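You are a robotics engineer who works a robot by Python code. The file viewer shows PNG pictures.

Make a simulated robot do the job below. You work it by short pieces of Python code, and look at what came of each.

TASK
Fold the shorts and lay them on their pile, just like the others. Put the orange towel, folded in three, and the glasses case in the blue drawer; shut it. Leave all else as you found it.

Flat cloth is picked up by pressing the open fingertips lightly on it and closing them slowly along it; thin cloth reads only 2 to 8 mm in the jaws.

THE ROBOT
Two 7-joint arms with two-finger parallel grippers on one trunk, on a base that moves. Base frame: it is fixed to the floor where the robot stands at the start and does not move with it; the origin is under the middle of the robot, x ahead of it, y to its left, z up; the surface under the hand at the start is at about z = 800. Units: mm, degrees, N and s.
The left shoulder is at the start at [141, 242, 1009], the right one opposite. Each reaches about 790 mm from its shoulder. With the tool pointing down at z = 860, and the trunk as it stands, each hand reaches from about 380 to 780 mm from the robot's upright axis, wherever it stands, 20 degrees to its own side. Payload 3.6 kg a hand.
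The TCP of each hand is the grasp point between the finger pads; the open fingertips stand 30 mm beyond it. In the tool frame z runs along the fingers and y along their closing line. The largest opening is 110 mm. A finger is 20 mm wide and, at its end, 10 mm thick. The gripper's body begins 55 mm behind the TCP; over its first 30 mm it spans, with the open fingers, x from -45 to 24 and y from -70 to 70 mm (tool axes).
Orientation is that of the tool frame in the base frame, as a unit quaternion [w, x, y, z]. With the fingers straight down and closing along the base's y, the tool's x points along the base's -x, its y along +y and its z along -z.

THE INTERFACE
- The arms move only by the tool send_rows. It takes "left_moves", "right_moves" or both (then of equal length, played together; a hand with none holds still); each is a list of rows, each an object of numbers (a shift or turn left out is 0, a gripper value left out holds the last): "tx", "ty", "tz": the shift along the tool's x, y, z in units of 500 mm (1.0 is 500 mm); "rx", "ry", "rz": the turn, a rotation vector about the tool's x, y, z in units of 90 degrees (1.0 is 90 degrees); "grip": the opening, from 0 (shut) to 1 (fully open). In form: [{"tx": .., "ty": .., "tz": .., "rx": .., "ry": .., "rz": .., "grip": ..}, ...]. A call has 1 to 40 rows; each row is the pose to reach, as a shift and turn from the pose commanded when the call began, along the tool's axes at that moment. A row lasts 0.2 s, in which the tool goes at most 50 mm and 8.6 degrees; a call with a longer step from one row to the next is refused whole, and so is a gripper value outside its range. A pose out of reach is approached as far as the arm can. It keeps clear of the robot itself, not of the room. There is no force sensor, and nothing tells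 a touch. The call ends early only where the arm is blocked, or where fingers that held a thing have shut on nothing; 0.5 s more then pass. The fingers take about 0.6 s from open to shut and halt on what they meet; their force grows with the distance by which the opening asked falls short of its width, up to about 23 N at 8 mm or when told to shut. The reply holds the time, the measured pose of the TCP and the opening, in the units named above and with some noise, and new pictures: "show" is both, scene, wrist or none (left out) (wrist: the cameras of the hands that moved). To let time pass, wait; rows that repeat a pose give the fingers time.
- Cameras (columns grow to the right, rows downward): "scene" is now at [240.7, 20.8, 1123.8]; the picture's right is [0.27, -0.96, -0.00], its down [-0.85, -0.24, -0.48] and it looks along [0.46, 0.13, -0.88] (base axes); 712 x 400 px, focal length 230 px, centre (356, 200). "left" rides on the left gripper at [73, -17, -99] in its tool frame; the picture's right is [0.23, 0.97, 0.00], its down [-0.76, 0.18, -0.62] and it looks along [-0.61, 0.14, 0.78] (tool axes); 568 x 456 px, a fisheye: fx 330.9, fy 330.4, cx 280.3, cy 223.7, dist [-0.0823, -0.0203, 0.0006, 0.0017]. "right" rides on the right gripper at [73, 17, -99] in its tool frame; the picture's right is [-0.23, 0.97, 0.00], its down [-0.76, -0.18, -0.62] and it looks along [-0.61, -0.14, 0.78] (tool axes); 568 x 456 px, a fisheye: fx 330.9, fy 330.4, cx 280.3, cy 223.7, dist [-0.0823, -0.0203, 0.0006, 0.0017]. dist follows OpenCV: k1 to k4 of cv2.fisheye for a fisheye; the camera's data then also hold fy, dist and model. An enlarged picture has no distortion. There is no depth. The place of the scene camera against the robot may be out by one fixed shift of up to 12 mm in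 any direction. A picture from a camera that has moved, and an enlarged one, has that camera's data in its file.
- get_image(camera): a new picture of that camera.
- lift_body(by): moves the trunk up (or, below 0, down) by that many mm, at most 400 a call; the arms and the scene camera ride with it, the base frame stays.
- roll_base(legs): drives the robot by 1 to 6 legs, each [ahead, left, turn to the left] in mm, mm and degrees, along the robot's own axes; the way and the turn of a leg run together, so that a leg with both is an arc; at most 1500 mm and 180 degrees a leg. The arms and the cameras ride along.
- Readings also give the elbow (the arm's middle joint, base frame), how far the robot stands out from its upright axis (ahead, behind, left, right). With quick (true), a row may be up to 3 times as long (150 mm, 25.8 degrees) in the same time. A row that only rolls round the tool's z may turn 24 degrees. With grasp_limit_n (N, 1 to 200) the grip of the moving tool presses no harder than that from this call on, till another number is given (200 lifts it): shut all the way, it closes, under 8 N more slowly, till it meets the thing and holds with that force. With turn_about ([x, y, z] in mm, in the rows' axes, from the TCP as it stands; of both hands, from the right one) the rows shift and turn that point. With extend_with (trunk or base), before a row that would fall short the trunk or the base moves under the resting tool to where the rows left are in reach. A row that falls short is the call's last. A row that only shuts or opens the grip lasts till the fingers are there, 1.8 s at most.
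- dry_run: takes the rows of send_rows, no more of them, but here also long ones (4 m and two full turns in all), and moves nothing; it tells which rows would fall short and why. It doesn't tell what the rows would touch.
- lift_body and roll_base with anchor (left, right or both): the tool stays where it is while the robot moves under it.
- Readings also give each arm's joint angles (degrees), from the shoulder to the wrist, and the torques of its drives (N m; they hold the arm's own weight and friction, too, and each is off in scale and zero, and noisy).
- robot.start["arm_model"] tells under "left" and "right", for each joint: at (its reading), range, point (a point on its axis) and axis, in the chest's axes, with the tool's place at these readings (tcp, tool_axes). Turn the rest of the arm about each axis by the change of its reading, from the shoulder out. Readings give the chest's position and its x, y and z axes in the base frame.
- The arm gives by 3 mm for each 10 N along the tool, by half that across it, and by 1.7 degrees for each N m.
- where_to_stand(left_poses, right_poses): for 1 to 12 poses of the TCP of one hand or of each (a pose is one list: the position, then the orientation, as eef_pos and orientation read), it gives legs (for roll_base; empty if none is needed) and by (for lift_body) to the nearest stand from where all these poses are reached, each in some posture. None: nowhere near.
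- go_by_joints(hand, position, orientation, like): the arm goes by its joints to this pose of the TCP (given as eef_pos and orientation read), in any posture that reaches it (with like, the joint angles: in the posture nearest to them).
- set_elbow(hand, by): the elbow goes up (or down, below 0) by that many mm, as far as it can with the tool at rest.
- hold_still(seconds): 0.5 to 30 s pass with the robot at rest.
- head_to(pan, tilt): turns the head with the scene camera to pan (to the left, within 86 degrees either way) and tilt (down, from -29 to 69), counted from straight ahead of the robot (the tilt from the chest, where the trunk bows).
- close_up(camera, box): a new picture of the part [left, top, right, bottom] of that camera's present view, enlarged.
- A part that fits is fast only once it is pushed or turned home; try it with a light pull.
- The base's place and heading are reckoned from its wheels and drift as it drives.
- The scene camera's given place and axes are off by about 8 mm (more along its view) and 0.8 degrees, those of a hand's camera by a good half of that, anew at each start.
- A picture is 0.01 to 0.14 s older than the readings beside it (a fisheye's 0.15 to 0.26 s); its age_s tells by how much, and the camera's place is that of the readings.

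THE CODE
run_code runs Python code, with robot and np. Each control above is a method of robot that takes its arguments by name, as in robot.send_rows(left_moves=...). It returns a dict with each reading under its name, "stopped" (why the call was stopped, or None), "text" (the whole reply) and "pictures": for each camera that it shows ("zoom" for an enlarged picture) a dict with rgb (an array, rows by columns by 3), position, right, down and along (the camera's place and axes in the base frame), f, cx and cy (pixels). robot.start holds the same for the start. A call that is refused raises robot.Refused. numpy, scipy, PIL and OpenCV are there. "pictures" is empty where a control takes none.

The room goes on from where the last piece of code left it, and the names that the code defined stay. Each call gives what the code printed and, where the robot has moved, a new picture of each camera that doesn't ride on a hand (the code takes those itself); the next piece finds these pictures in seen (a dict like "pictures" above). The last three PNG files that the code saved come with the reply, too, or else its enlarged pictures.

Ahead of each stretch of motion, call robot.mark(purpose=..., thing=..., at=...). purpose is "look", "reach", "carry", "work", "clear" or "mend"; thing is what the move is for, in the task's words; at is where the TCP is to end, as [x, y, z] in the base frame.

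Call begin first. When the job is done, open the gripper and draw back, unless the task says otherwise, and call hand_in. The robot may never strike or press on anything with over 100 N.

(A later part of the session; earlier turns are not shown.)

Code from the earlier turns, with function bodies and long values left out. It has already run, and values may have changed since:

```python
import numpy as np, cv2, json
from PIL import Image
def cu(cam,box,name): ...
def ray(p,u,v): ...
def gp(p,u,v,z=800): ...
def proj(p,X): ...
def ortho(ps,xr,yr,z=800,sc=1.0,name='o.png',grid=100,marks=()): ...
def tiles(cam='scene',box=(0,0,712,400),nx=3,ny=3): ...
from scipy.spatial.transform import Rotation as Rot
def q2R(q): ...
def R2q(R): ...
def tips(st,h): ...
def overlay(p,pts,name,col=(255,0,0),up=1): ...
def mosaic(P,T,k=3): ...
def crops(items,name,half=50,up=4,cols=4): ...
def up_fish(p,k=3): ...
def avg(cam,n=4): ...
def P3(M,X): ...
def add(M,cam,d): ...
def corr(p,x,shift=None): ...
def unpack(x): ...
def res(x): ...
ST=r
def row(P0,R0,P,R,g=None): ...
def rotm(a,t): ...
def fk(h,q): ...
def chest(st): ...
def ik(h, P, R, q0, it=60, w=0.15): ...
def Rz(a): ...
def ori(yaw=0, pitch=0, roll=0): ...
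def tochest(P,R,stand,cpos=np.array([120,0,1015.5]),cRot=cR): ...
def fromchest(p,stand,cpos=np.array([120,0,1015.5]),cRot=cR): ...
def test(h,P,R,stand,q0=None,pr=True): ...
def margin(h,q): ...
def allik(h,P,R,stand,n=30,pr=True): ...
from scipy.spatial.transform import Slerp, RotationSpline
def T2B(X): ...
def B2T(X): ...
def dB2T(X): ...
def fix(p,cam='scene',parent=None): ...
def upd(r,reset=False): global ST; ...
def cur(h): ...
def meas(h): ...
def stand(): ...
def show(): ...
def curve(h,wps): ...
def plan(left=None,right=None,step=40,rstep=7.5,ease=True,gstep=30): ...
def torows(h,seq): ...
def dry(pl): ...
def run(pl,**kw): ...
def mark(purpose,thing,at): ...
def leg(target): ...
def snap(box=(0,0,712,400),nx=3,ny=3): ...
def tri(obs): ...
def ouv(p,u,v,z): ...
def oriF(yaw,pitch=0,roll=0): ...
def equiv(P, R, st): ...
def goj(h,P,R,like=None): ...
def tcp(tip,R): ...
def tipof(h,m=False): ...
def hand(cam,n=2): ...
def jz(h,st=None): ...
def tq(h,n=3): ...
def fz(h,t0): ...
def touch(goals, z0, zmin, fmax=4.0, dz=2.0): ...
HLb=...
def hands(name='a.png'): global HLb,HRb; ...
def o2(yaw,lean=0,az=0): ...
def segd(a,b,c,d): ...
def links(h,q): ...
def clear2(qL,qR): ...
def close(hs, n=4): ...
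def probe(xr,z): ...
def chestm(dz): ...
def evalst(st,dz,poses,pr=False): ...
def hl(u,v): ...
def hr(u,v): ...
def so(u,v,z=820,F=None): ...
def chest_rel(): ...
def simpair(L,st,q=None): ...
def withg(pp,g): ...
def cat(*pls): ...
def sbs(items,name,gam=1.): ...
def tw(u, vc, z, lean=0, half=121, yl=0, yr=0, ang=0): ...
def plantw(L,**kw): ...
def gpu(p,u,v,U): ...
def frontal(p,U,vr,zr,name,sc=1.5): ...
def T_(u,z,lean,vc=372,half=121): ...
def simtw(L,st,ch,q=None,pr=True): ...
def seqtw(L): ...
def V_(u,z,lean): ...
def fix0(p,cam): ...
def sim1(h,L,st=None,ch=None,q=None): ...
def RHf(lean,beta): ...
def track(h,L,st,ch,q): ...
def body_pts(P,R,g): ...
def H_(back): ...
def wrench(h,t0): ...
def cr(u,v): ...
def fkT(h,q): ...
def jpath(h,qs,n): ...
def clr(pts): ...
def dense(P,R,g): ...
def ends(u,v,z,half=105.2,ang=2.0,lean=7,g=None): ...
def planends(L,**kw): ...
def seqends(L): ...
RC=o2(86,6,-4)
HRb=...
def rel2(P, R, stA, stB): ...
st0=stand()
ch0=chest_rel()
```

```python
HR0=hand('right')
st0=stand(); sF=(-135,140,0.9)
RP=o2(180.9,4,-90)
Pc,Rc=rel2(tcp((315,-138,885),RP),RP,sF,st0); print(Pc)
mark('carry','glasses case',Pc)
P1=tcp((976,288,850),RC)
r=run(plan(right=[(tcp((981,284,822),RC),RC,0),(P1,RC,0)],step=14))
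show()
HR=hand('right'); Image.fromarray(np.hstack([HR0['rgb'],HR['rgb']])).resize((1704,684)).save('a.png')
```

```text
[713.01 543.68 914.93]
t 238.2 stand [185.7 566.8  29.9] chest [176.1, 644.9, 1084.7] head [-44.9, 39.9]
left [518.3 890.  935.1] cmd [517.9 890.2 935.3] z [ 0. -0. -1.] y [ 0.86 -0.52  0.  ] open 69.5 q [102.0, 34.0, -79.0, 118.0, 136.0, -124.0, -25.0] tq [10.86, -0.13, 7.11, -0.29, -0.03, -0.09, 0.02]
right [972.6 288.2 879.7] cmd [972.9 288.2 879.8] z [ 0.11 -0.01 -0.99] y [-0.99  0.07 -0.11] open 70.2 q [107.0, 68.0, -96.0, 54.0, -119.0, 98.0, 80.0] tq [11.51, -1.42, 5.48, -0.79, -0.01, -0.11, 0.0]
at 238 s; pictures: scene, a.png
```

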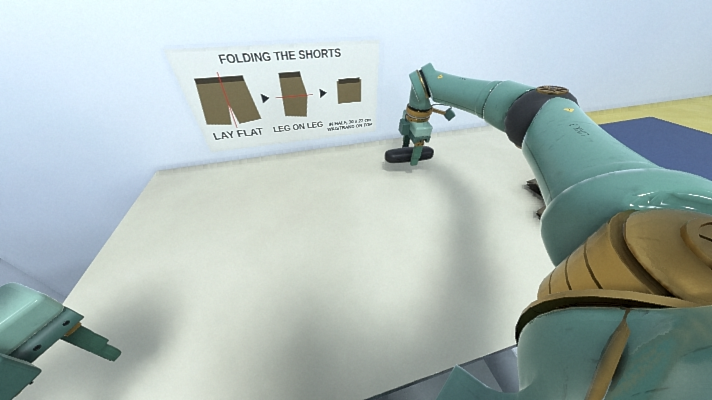

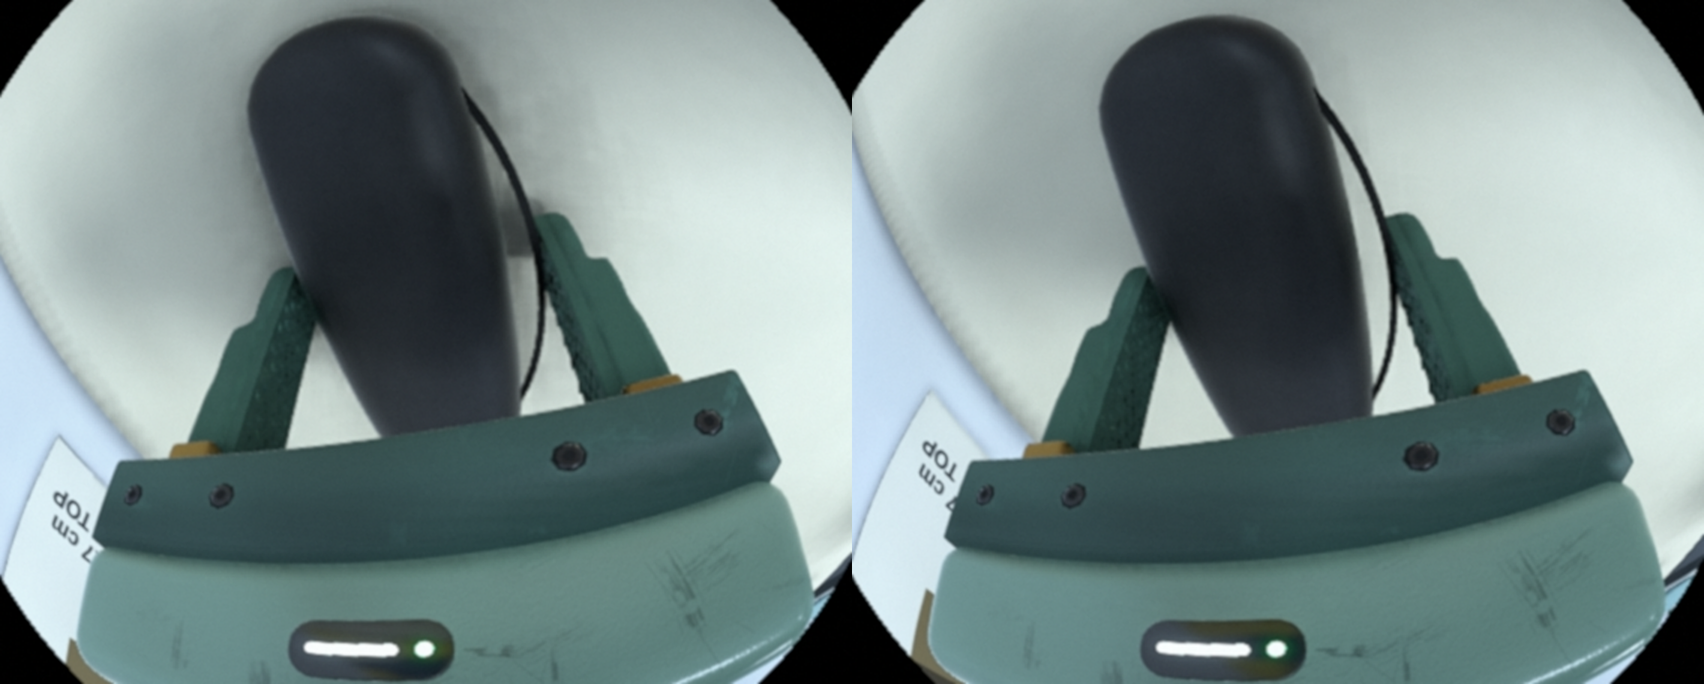

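```python
RP=o2(180.9,0,0)
Pc,Rc=rel2(tcp((315,-132,885),RP),RP,sF,st0)
P0,R0,_=cur('right'); sl=Slerp([0,1],Rot.from_matrix(np.array([R0,Rc])))
wp=[(P0+(Pc-P0)*s+[0,0,(Pc[2]-P0[2])*(min(1,2.2*s)-s)],sl(s).as_matrix(),0) for s in (.2,.45,.75,1)]
pl=plan(right=wp,step=40,rstep=8.0)
d=dry(pl)
# path of the base
def arc(a,b,n=12):
    d=Rz(-a[2])@np.array([b[0]-a[0],b[1]-a[1],0]); an=np.radians(b[2]-a[2])
    if abs(an)>1e-3:
        V=np.array([[np.sin(an),-(1-np.cos(an))],[1-np.cos(an),np.sin(an)]])/an; t=np.linalg.solve(V,d[:2])
    else: t=d[:2]
    out=[]
    for s in np.linspace(0,1,n):
        x=an*s
        V=np.array([[np.sin(x),-(1-np.cos(x))],[1-np.cos(x),np.sin(x)]])/x if abs(x)>1e-4 else np.eye(2)
        p=Rz(a[2])@np.r_[V@t*s,0]; out.append((a[0]+p[0],a[1]+p[1],a[2]+np.degrees(x)))
    return [float(t[0]),float(t[1]),float(np.degrees(an))],out
via=(-115,505,14)
legs=[]
for a,b in ((st0,via),(via,sF)):
    l,o=arc(a,b,7); legs.append(l)
    for s in o:
        print(np.round(s),'corner',round(np.hypot(s[0]-180,s[1]-315)),'R',rel2(Pc,Rc,st0,s)[0].round(0),'L',rel2(*cur('left')[:2],st0,s)[0].round(0))
print(legs)
```

```text
17 rows: every row is in reach
[186. 567.  30.] corner 252 R [711. 547. 915.] L [518. 890. 935.]
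[137. 551.  27.] corner 240 R [661. 507. 915.] L [484. 858. 935.]
[ 87. 537.  25.] corner 240 R [609. 469. 915.] L [448. 828. 935.]
[ 37. 525.  22.] corner 254 R [555. 433. 915.] L [411. 800. 935.]
[-13. 516.  19.] corner 279 R [500. 400. 915.] L [373. 773. 935.]
[-64. 509.  17.] corner 312 R [443. 370. 915.] L [334. 748. 935.]
[-115.  505.   14.] corner 351 R [385. 342. 915.] L [293. 725. 935.]
[-115.  505.   14.] corner 351 R [385. 342. 915.] L [293. 725. 935.]
[-113.  444.   12.] corner 320 R [381. 262. 915.] L [304. 648. 935.]
[-112.  383.   10.] corner 300 R [374. 182. 915.] L [311. 571. 935.]
[-115.  322.    7.] corner 295 R [364. 103. 915.] L [316. 494. 935.]
[-119.  261.    5.] corner 304 R [350.  24. 915.] L [318. 416. 935.]
[-126.  200.    3.] corner 327 R [334. -54. 915.] L [317. 339. 935.]
[-135.  140.    1.] corner 360 R [ 315. -132.  915.] L [312. 262. 935.]
[[-302.96004115332664, 55.21489164849375, -15.900000000000004], [-67.30391394801443, -360.1094502171391, -13.1]]
at 238 s; pictures: scene
```

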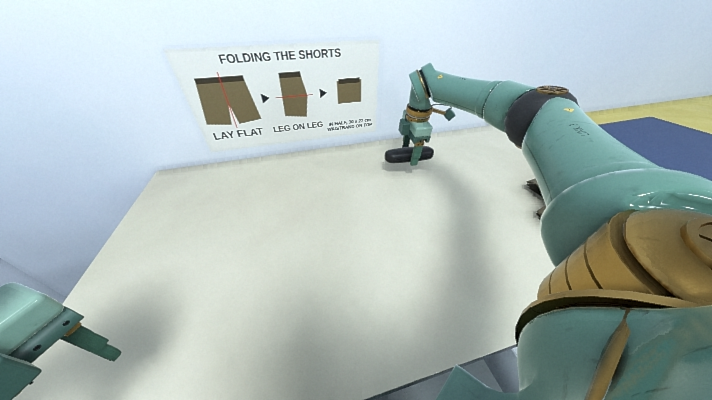

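```python
mark('carry','glasses case',(315,-132,915))
r=run(pl)
print(ST['right_opening'])
if not r['stopped'] and ST['right_opening']>60:
    st1=stand(); via=(-125,535,14)
    l1,o1=arc(st1,via); l2,o2_=arc(via,sF)
    print(min(np.hypot(s[0]-180,s[1]-315) for s in o1+o2_))
    upd(robot.head_to(pan=-25,tilt=58))
    r=upd(robot.roll_base(legs=[l1,l2]),True)
    print(r['text'][:200])
show()
M=snap(); F=fix(M); Image.fromarray(M['rgb']).resize((1424,800)).save('s.png'); hands()
```

```text
70.2
244.80091360481399
time: 247.8
left_eef_pos: [268.4, 314.3, 934.7]
left_orientation: [0.002, 0.943, 0.334, 0.001]
left_opening: 69.5
left_joint angles: [102.4, 34.2, -78.8, 117.4, 135.9, -123.8, -24.7]
left_joint torque
t 247.8 stand [-134.3  145.8    1.9] chest [-61.9, 139.2, 1085.4] head [-24.9, 57.9]
left [311.  272.3 934.7] cmd [311.  272.3 934.7] z [ 0. -0. -1.] y [ 0.51 -0.86  0.  ] open 69.5 q [102.0, 34.0, -79.0, 117.0, 136.0, -124.0, -25.0] tq [10.81, -0.11, 7.41, -0.12, -0.05, -0.01, -0.03]
right [ 319.5 -121.   915.1] cmd [ 319.5 -121.   915.1] z [ 0. -0. -1.] y [ 0.03 -1.    0.  ] open 70.2 q [115.0, 64.0, -97.0, 124.0, -120.0, 109.0, 24.0] tq [10.86, -1.75, 6.5, -0.74, -0.12, 0.05, 0.08]
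at 248 s; pictures: scene, s.png, a.png
```

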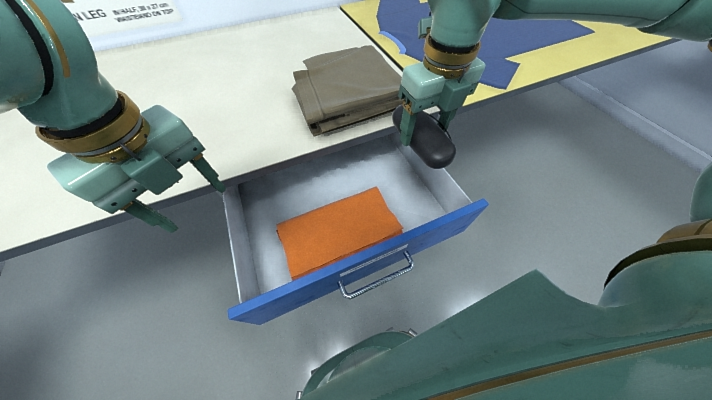

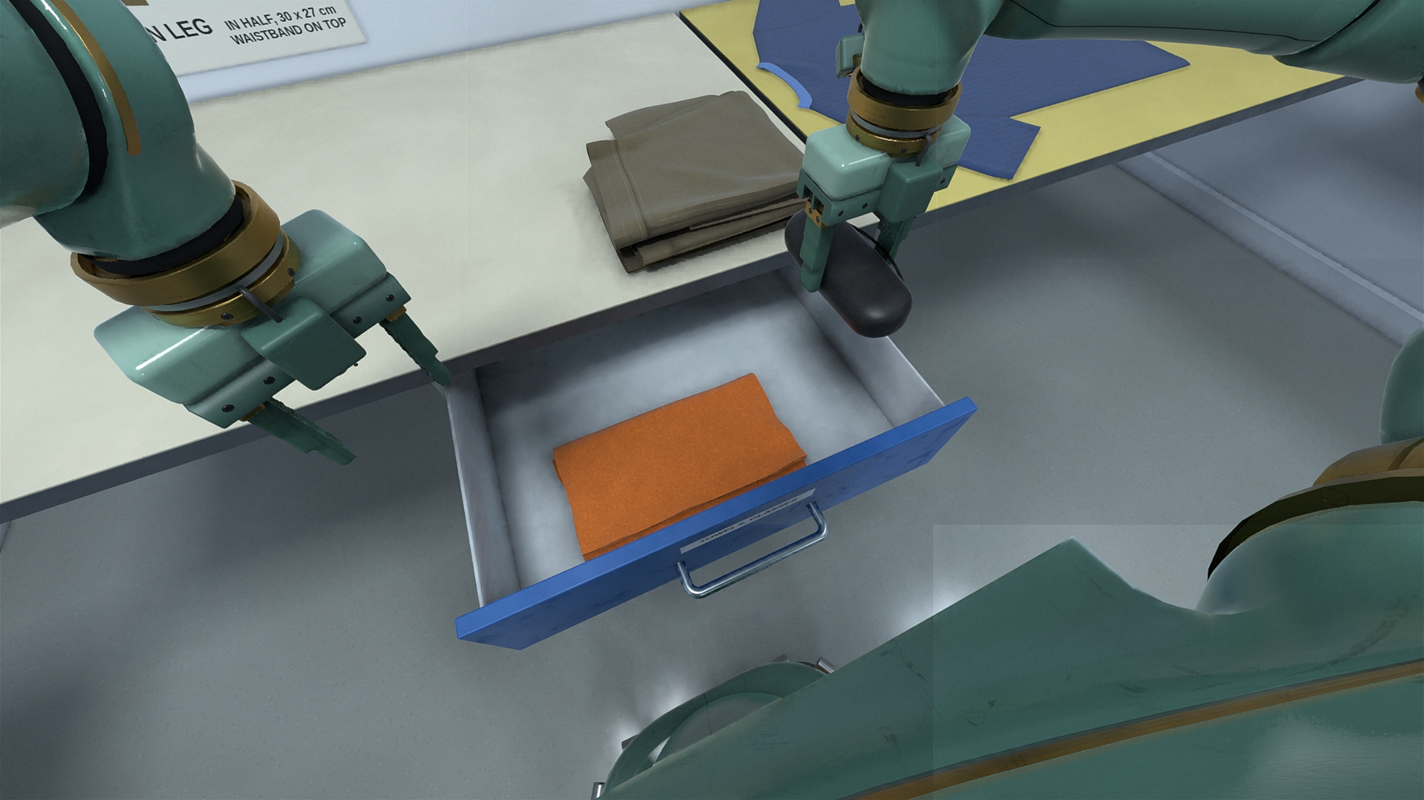

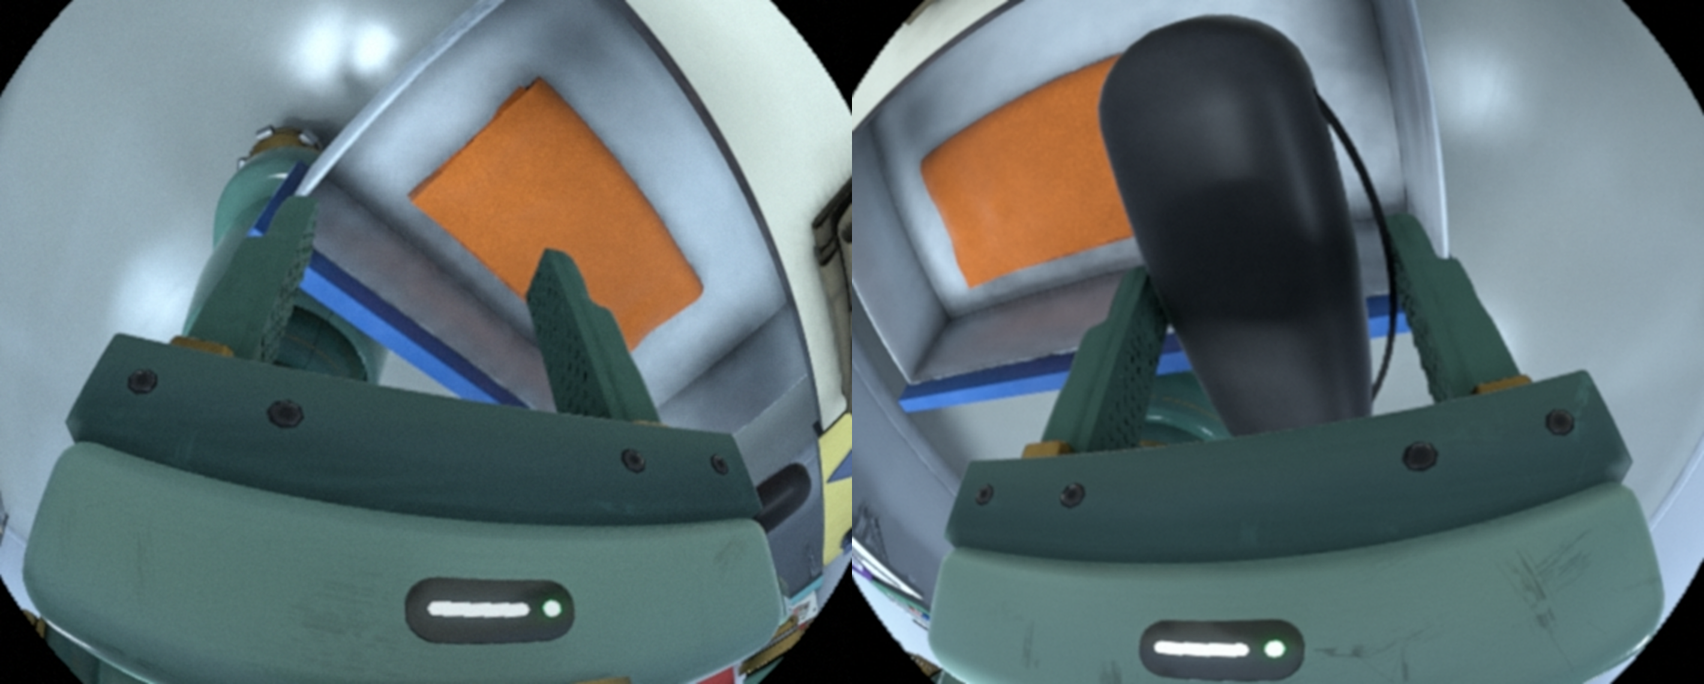

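```python
sbs([(P_,(120,500),(-280,360),dict(z=745,sc=1.3,grid=50)) for P_ in (F,HRb)],'a.png')
sbs([(P_,(120,500),(-280,360),dict(z=636,sc=1.3,grid=50)) for P_ in (F,HLb)],'b.png')
sbs([(P_,(120,500),(-280,360),dict(z=767,sc=1.3,grid=50)) for P_ in (F,HRb)],'c.png')
```

```text
at 248 s; pictures: a.png, b.png, c.png
```

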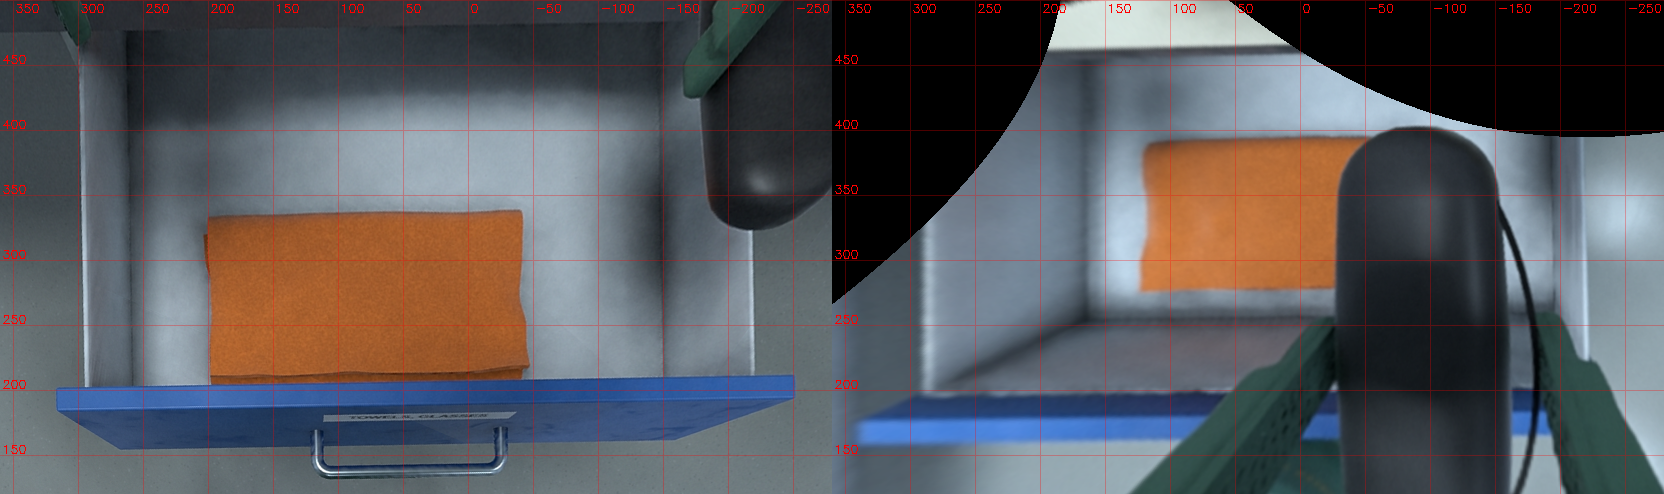

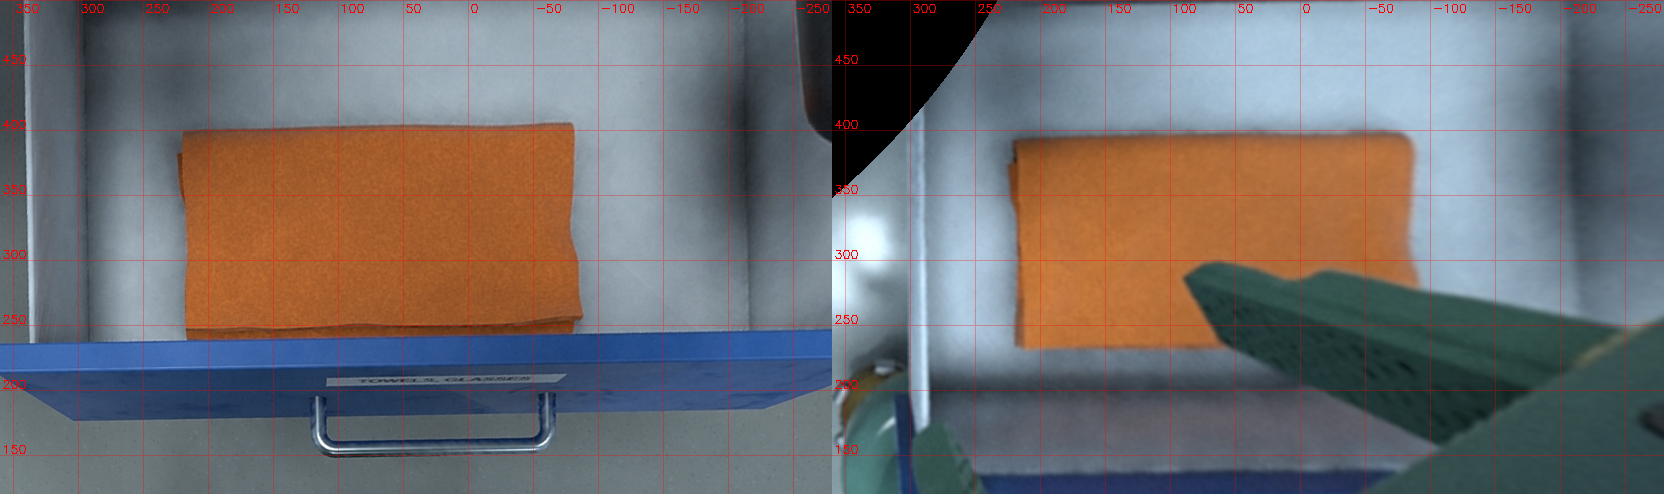

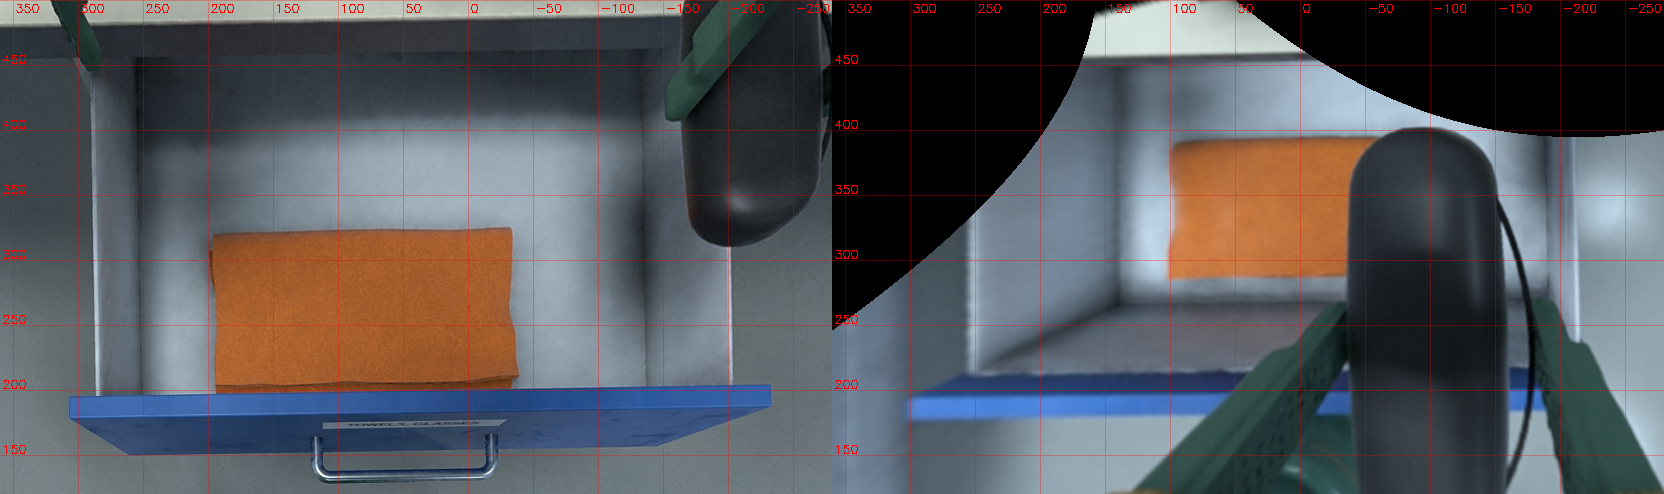

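```python
RP=o2(181.0,0,0)
Pp=tcp((322,-134,648),RP)
wp=[(tcp((321,-131,820),RP),RP,0),(tcp((322,-134,740),RP),RP,0),(tcp((322,-134,675),RP),RP,0)]
pl=plan(right=wp,step=38)
pl['right']=pl['right'][:-1]+[(tcp((322,-134,z),RP),RP,0) for z in (674,661,653,648)]
print([round(p[0][2]-30) for p in pl['right']])
d=dry(pl)
if 'every row' in d['text']:
    mark('carry','glasses case',Pp)
    r=run(pl); show(); print(tipof('right',True))
    HR=hand('right'); Image.fromarray(HR['rgb']).save('a.png')
    p=cu('scene',[330,60,500,240],'b.png')
```

```text
[866, 831, 796, 761, 726, 691, 674, 661, 653, 648]
10 rows: every row is in reach
t 250.1 stand [-134.3  145.7    1.9] chest [-62.2, 138.4, 1085.4] head [-24.9, 57.9]
left [310.5 271.4 935.2] cmd [311.  272.3 934.7] z [ 0. -0. -1.] y [ 0.51 -0.86  0.  ] open 69.5 q [102.0, 34.0, -79.0, 117.0, 136.0, -124.0, -25.0] tq [10.72, -0.2, 7.04, -0.4, -0.06, -0.07, -0.01]
right [ 321.6 -134.5  679. ] cmd [ 322. -134.  678.] z [ 0.    0.01 -1.  ] y [ 0.02 -1.   -0.01] open 70.2 q [84.0, 58.0, -105.0, 108.0, -133.0, 75.0, 37.0] tq [9.77, 2.42, 5.33, 1.38, 0.03, -0.14, 0.14]
[ 321.72 -134.37  649.  ]
at 250 s; pictures: scene, a.png, b.png
```

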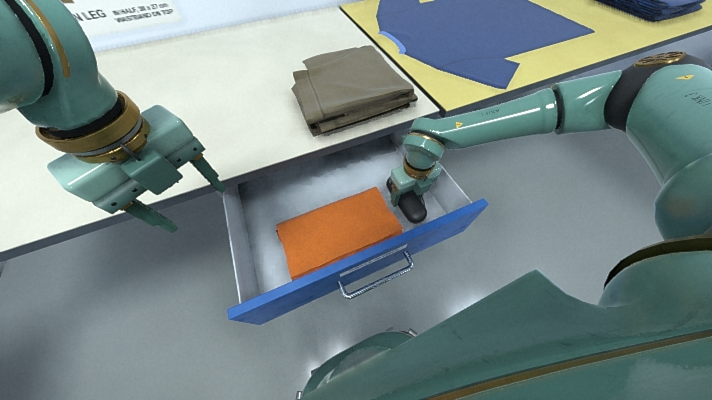

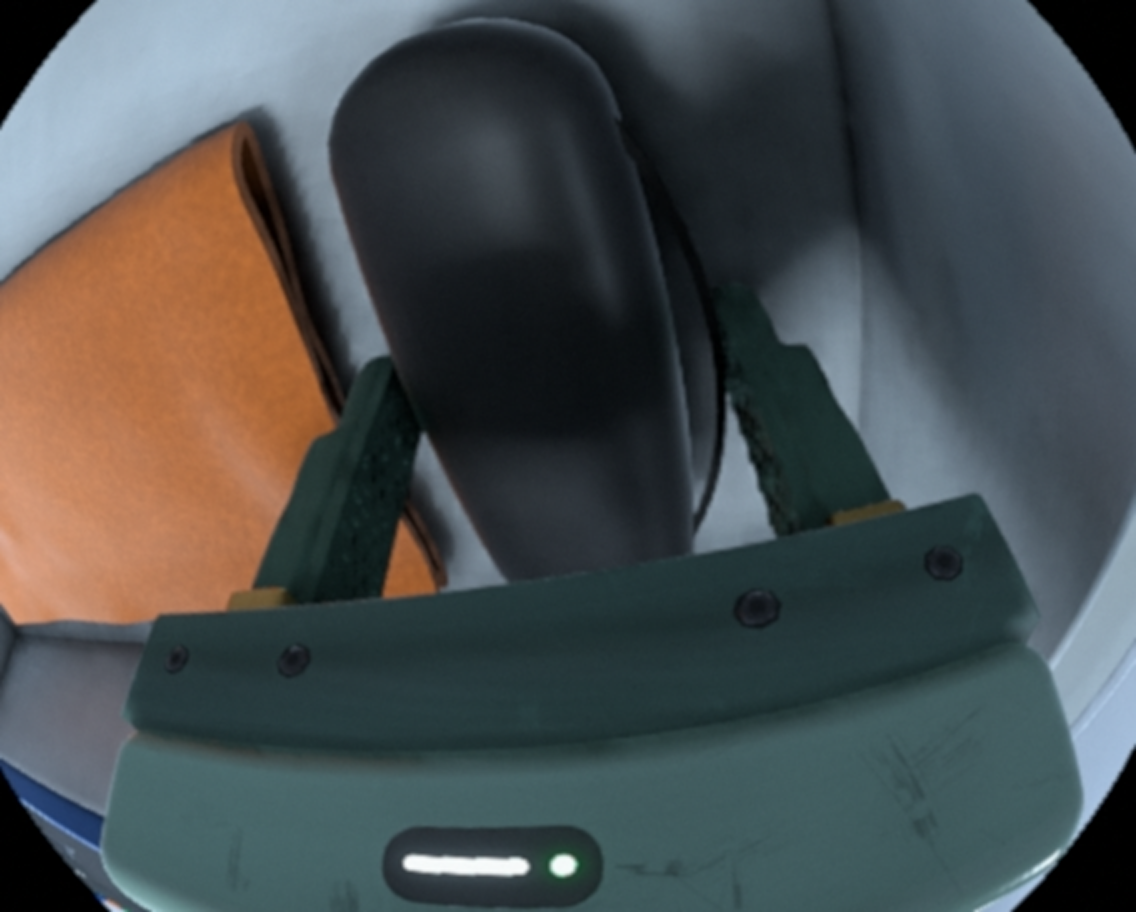

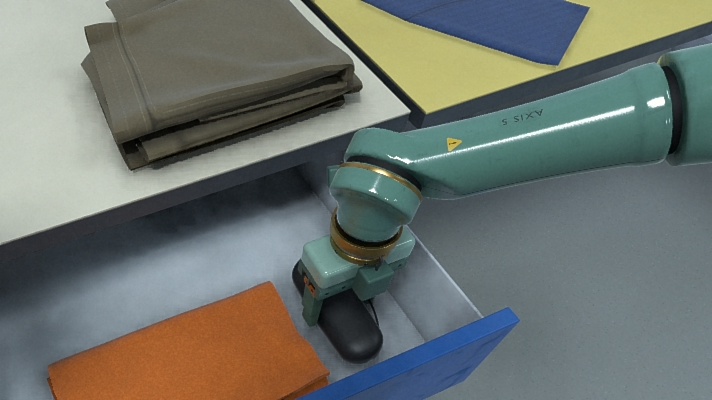

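```python
vp=88; zp=738
RQ0=o2(181,20,1); RQ1=o2(181,35,1)
PL0,RL0,_=cur('left'); sl=Slerp([0,1],Rot.from_matrix(np.array([RL0,RQ0])))
wl=[(tcp((262,215,872),sl(.35).as_matrix()),sl(.35).as_matrix(),45),(tcp((195,145,825),sl(.7).as_matrix()),sl(.7).as_matrix(),20),(tcp((158,102,782),RQ0),RQ0,0),(tcp((160,vp,zp),RQ0),RQ0,0)]
mark('clear','glasses case',tcp((318,-138,870),RP))
r=run({'right':[(tcp((322,-134,647),RP),RP,84)]},grasp_limit_n=200)
print('open',ST['right_opening'])
wr=[(tcp((322,-134,690),RP),RP,84),(tcp((322,-134,765),RP),RP,84),(tcp((320,-136,835),RP),RP,84),(tcp((318,-138,870),RP),RP,84)]
pl=plan(left=wl,right=wr,step=40)
print([round(clr(dense(*p))) for p in pl['left']])
d=dry(pl)
HR=hand('right'); Image.fromarray(HR['rgb']).save('a.png')
```

```text
open 84.2
[128, 112, 96, 80, 62, 43, 27, 12, 10]
9 rows: left hand would fall short: row 6, 7, 8, 9 (row 6: the arm would meet the robot's body; short by 20.0 mm and 3.0 degrees; the last pose is in reach with the trunk moved by 100.0 mm; with extend_with the robot looks for a place from which the rows are in reach)
at 251 s; pictures: scene, a.png
```

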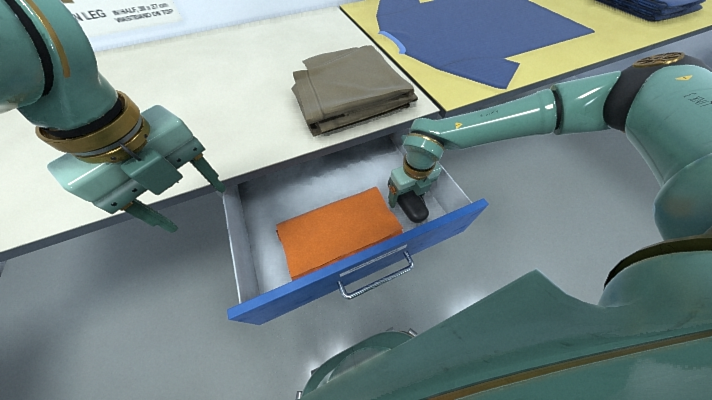

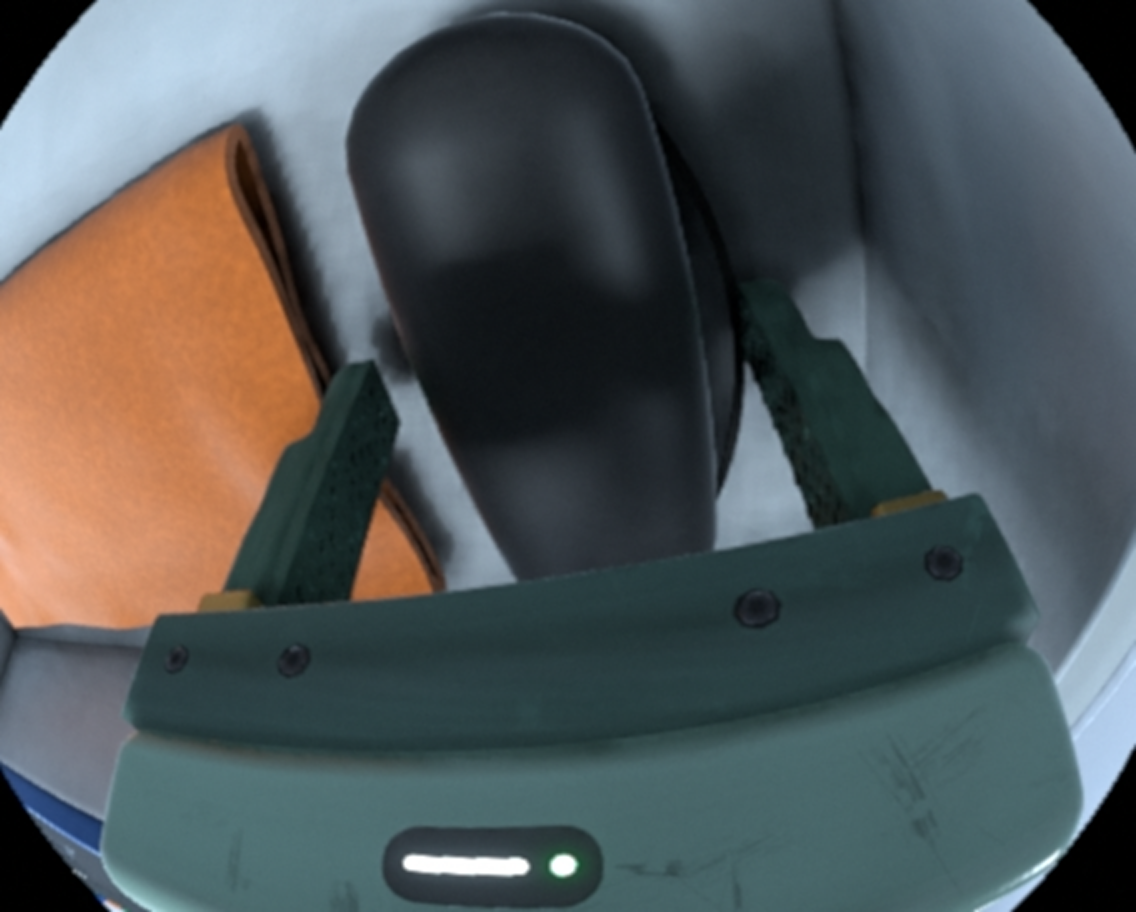

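```python
def leftplan(vp,l0,l1,az=1,yaw=181,zp=742,u0=162,uend=448):
    RQ0=o2(yaw,l0,az); sl=Slerp([0,1],Rot.from_matrix(np.array([RL0,RQ0])))
    S=lambda s: sl(s).as_matrix()
    wl=[(tcp((262,272+(vp-272)*.3,872),S(.35)),S(.35),45),(tcp((198,272+(vp-272)*.68,828),S(.7)),S(.7),20),(tcp((u0,vp+14,785),RQ0),RQ0,0),(tcp((u0,vp,zp),RQ0),RQ0,0)]
    wpush=[]
    for s in (.12,.4,.7,1):
        R_=o2(yaw,l0+(l1-l0)*s,az); wpush.append((tcp((u0+(uend-u0)*s,vp+(uend-u0)*s*np.tan(np.radians(1.0)),zp),R_),R_,0))
    return wl,wpush
for a in [(88,8,30),(88,3,30),(120,8,30),(120,3,30)]:
    wl,wpush=leftplan(*a); print(a,end=' '); d=dry(plan(left=wl+wpush,step=40))
```

```text
(88, 8, 30) 16 rows: left hand would fall short: row 7, 8 (row 7: the arm would meet the robot's body; short by 12.0 mm and 2.0 degrees; another posture of the arm reaches the last pose; with extend_with the robot looks for a place from which the rows are in reach)
(88, 3, 30) 16 rows: every row is in reach
(120, 8, 30) 16 rows: left hand would fall short: row 7, 8 (row 7: the arm would meet the robot's body; short by 19.0 mm and 2.0 degrees; another posture of the arm reaches the last pose; with extend_with the robot looks for a place from which the rows are in reach)
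(120, 3, 30) 15 rows: every row is in reach
at 251 s; pictures: scene
```

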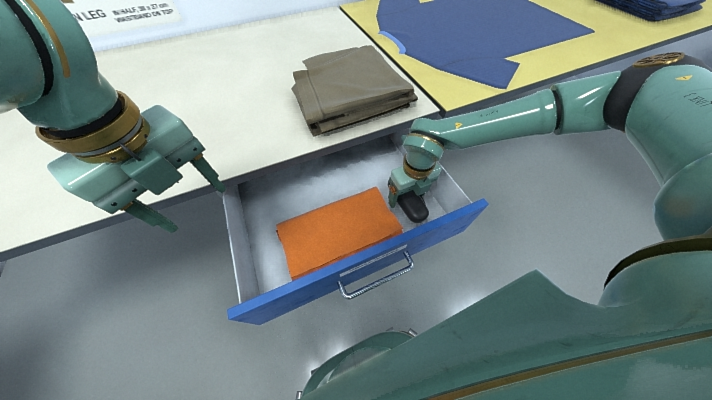

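```python
wl,wpush=leftplan(75,0,32,zp=743,u0=162)
wr=[(tcp((322,-135,672),RP),RP,92),(tcp((322,-135,760),RP),RP,92),(tcp((320,-137,835),RP),RP,92),(tcp((318,-140,870),RP),RP,92)]
pl=plan(left=wl,right=wr,step=38)
print([round(clr(dense(*p))) for p in pl['left']]); print([(round(p[0][2]-30),round(p[2])) for p in pl['right']])
d=dry(pl); d2=dry(plan(left=wl+wpush,step=40))
if 'every row' in d['text'] and 'every row' in d2['text']:
    mark('reach','blue drawer',wl[-1][0])
    r=run(pl); show()
    M=snap(); F=fix(M); Image.fromarray(M['rgb']).resize((1424,800)).save('s.png'); hands()
```

```text
[129, 116, 102, 89, 75, 60, 42, 22, 8, 8]
[(650, 86), (660, 89), (674, 92), (697, 92), (728, 92), (760, 92), (795, 92), (830, 92), (859, 92), (870, 92)]
10 rows: every row is in reach
16 rows: every row is in reach
t 253.3 stand [-134.3  145.7    1.9] chest [-62.0, 138.3, 1085.2] head [-24.9, 57.9]
left [161.1  74.7 773. ] cmd [162.  75. 773.] z [ 0.  0. -1.] y [ 0.02 -1.   -0.  ] open 0.0 q [78.0, -3.0, -95.0, 112.0, 105.0, -120.0, -25.0] tq [8.9, -2.33, 6.85, 2.02, -0.08, -0.09, 0.05]
right [ 317.3 -141.   899.9] cmd [ 318. -140.  900.] z [ 0. -0. -1.] y [ 0.02 -1.    0.  ] open 91.8 q [113.0, 68.0, -98.0, 124.0, -121.0, 107.0, 22.0] tq [9.46, -2.04, 6.16, -1.11, -0.02, -0.01, 0.01]
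at 253 s; pictures: scene, s.png, a.png
```

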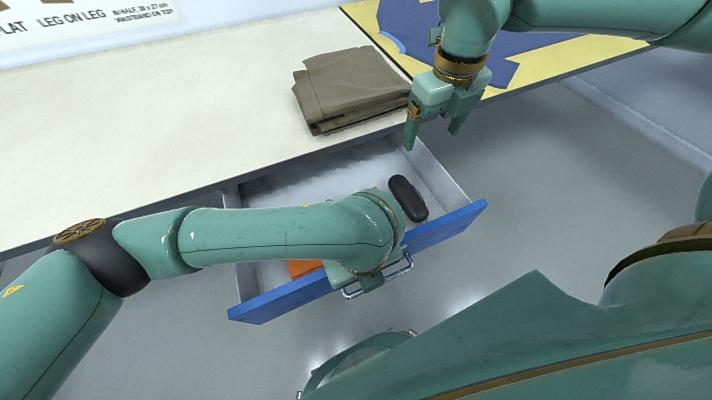

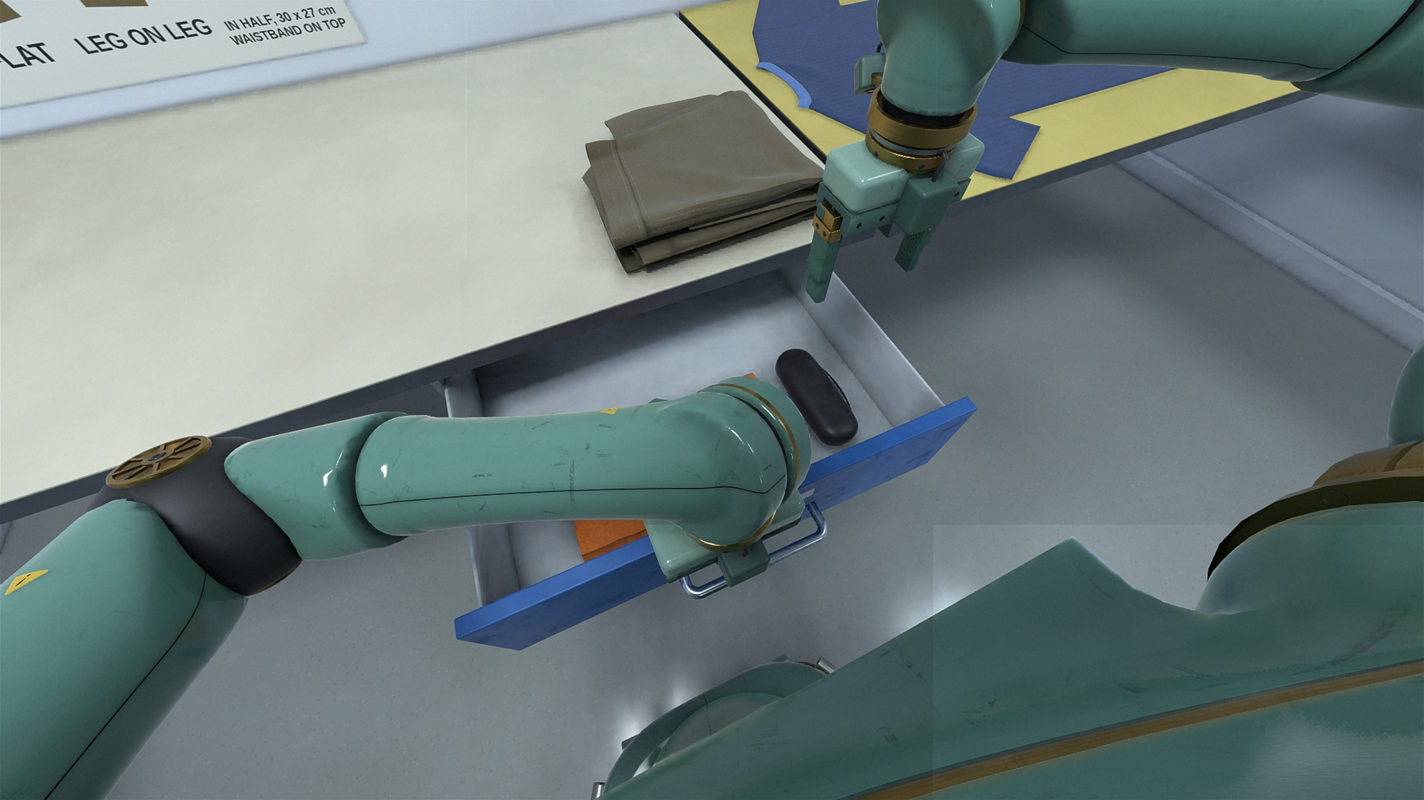

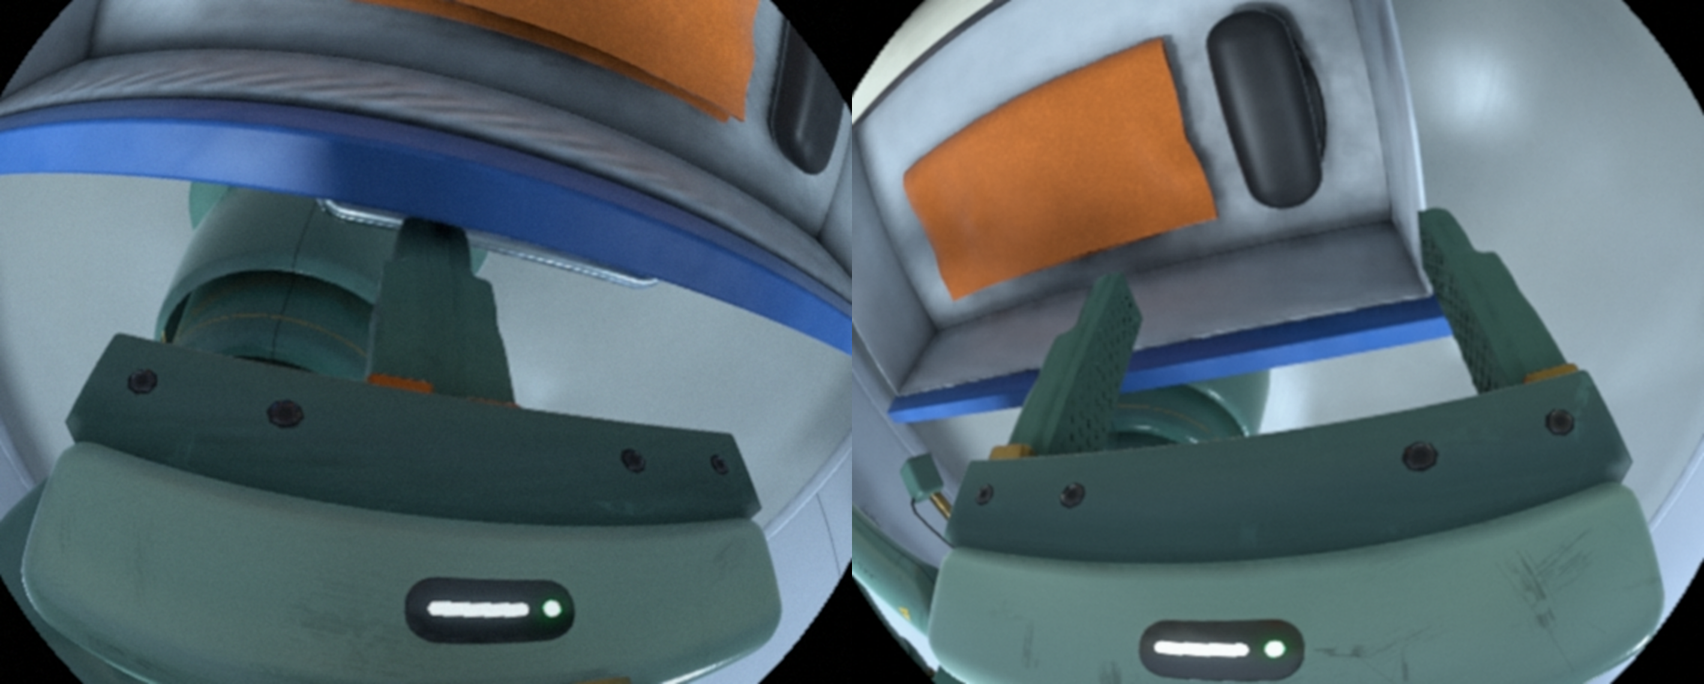

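```python
sbs([(HLb,(130,230),(0,160),dict(z=767,sc=5,grid=10))],'a.png')
def pushpose(u):
    l=32*np.clip((u-172)/(430-172),0,1); R_=o2(181,l,1)
    return (tcp((u,75+(u-162)*np.tan(np.radians(1.0)),743-3*l/32),R_),R_,0)
us=[170,176,186,202,224,250,277,304,331,357,381,402,419,431,439,444]
plp={'left':[pushpose(u) for u in us]}
print([round(clr(dense(*p)[np.array(dense(*p))[:,2]>770])) for p in plp['left']])
d=dry(plp)
```

```text
[11, 6, 5, 5, 4, 4, 3, 2, 30, 28, 27, 25, 22, 20, 20, 20]
16 rows: every row is in reach
at 253 s; pictures: scene, a.png
```

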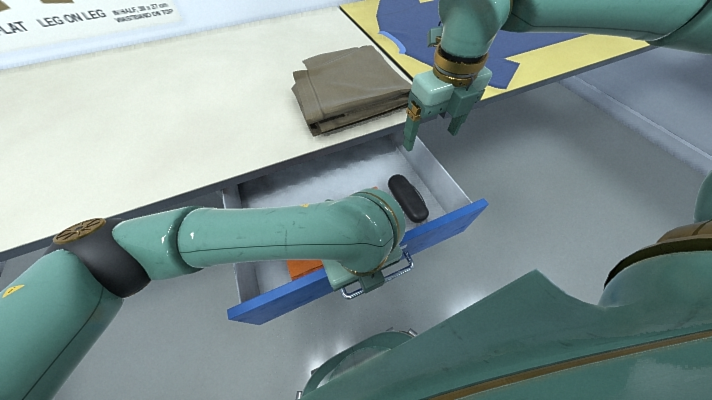

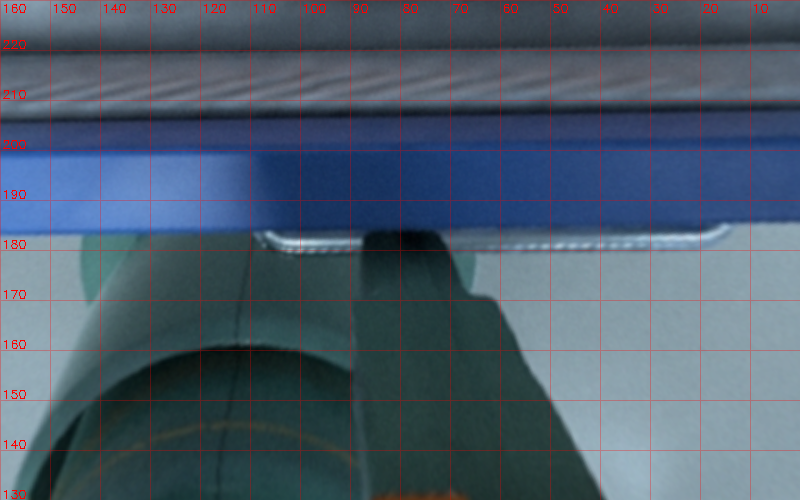

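```python
us=[171,178,188,204,226,252,279,306,333,359,383,404,421,434,442,447]
plp={'left':[pushpose(u) for u in us]}
mark('work','blue drawer',pushpose(455)[0])
tq0=np.array(ST['left_joint torques'])
r=run(plp); show()
print('tip',tipof('left',True),'cmd',tipof('left'),'F',wrench('left',tq0))
tq1=np.array(ST['left_joint torques'])
hands(); p=cu('scene',[190,100,450,250],'b.png')
```

```text
t 256.8 stand [-134.3  145.8    1.9] chest [-62.2, 138.1, 1084.8] head [-24.9, 57.9]
left [426.9  78.6 763.6] cmd [431.1  79.7 765.4] z [ 0.52  0.01 -0.86] y [ 0.01 -1.   -0.  ] open 0.0 q [80.0, -2.0, -89.0, 80.0, 66.0, -100.0, -66.0] tq [15.67, -0.96, 8.59, 0.67, -2.24, -0.71, 0.04]
right [ 316.9 -140.9  899.7] cmd [ 318. -140.  900.] z [ 0. -0. -1.] y [ 0.02 -1.    0.  ] open 91.8 q [113.0, 68.0, -98.0, 124.0, -121.0, 107.0, 22.0] tq [9.85, -1.45, 6.52, -0.94, -0.01, -0.09, 0.05]
tip [442.41  78.85 737.91] cmd [447.    79.97 740.  ] F [-9.2  0.1 -6.9]
at 257 s; pictures: scene, a.png, b.png
```

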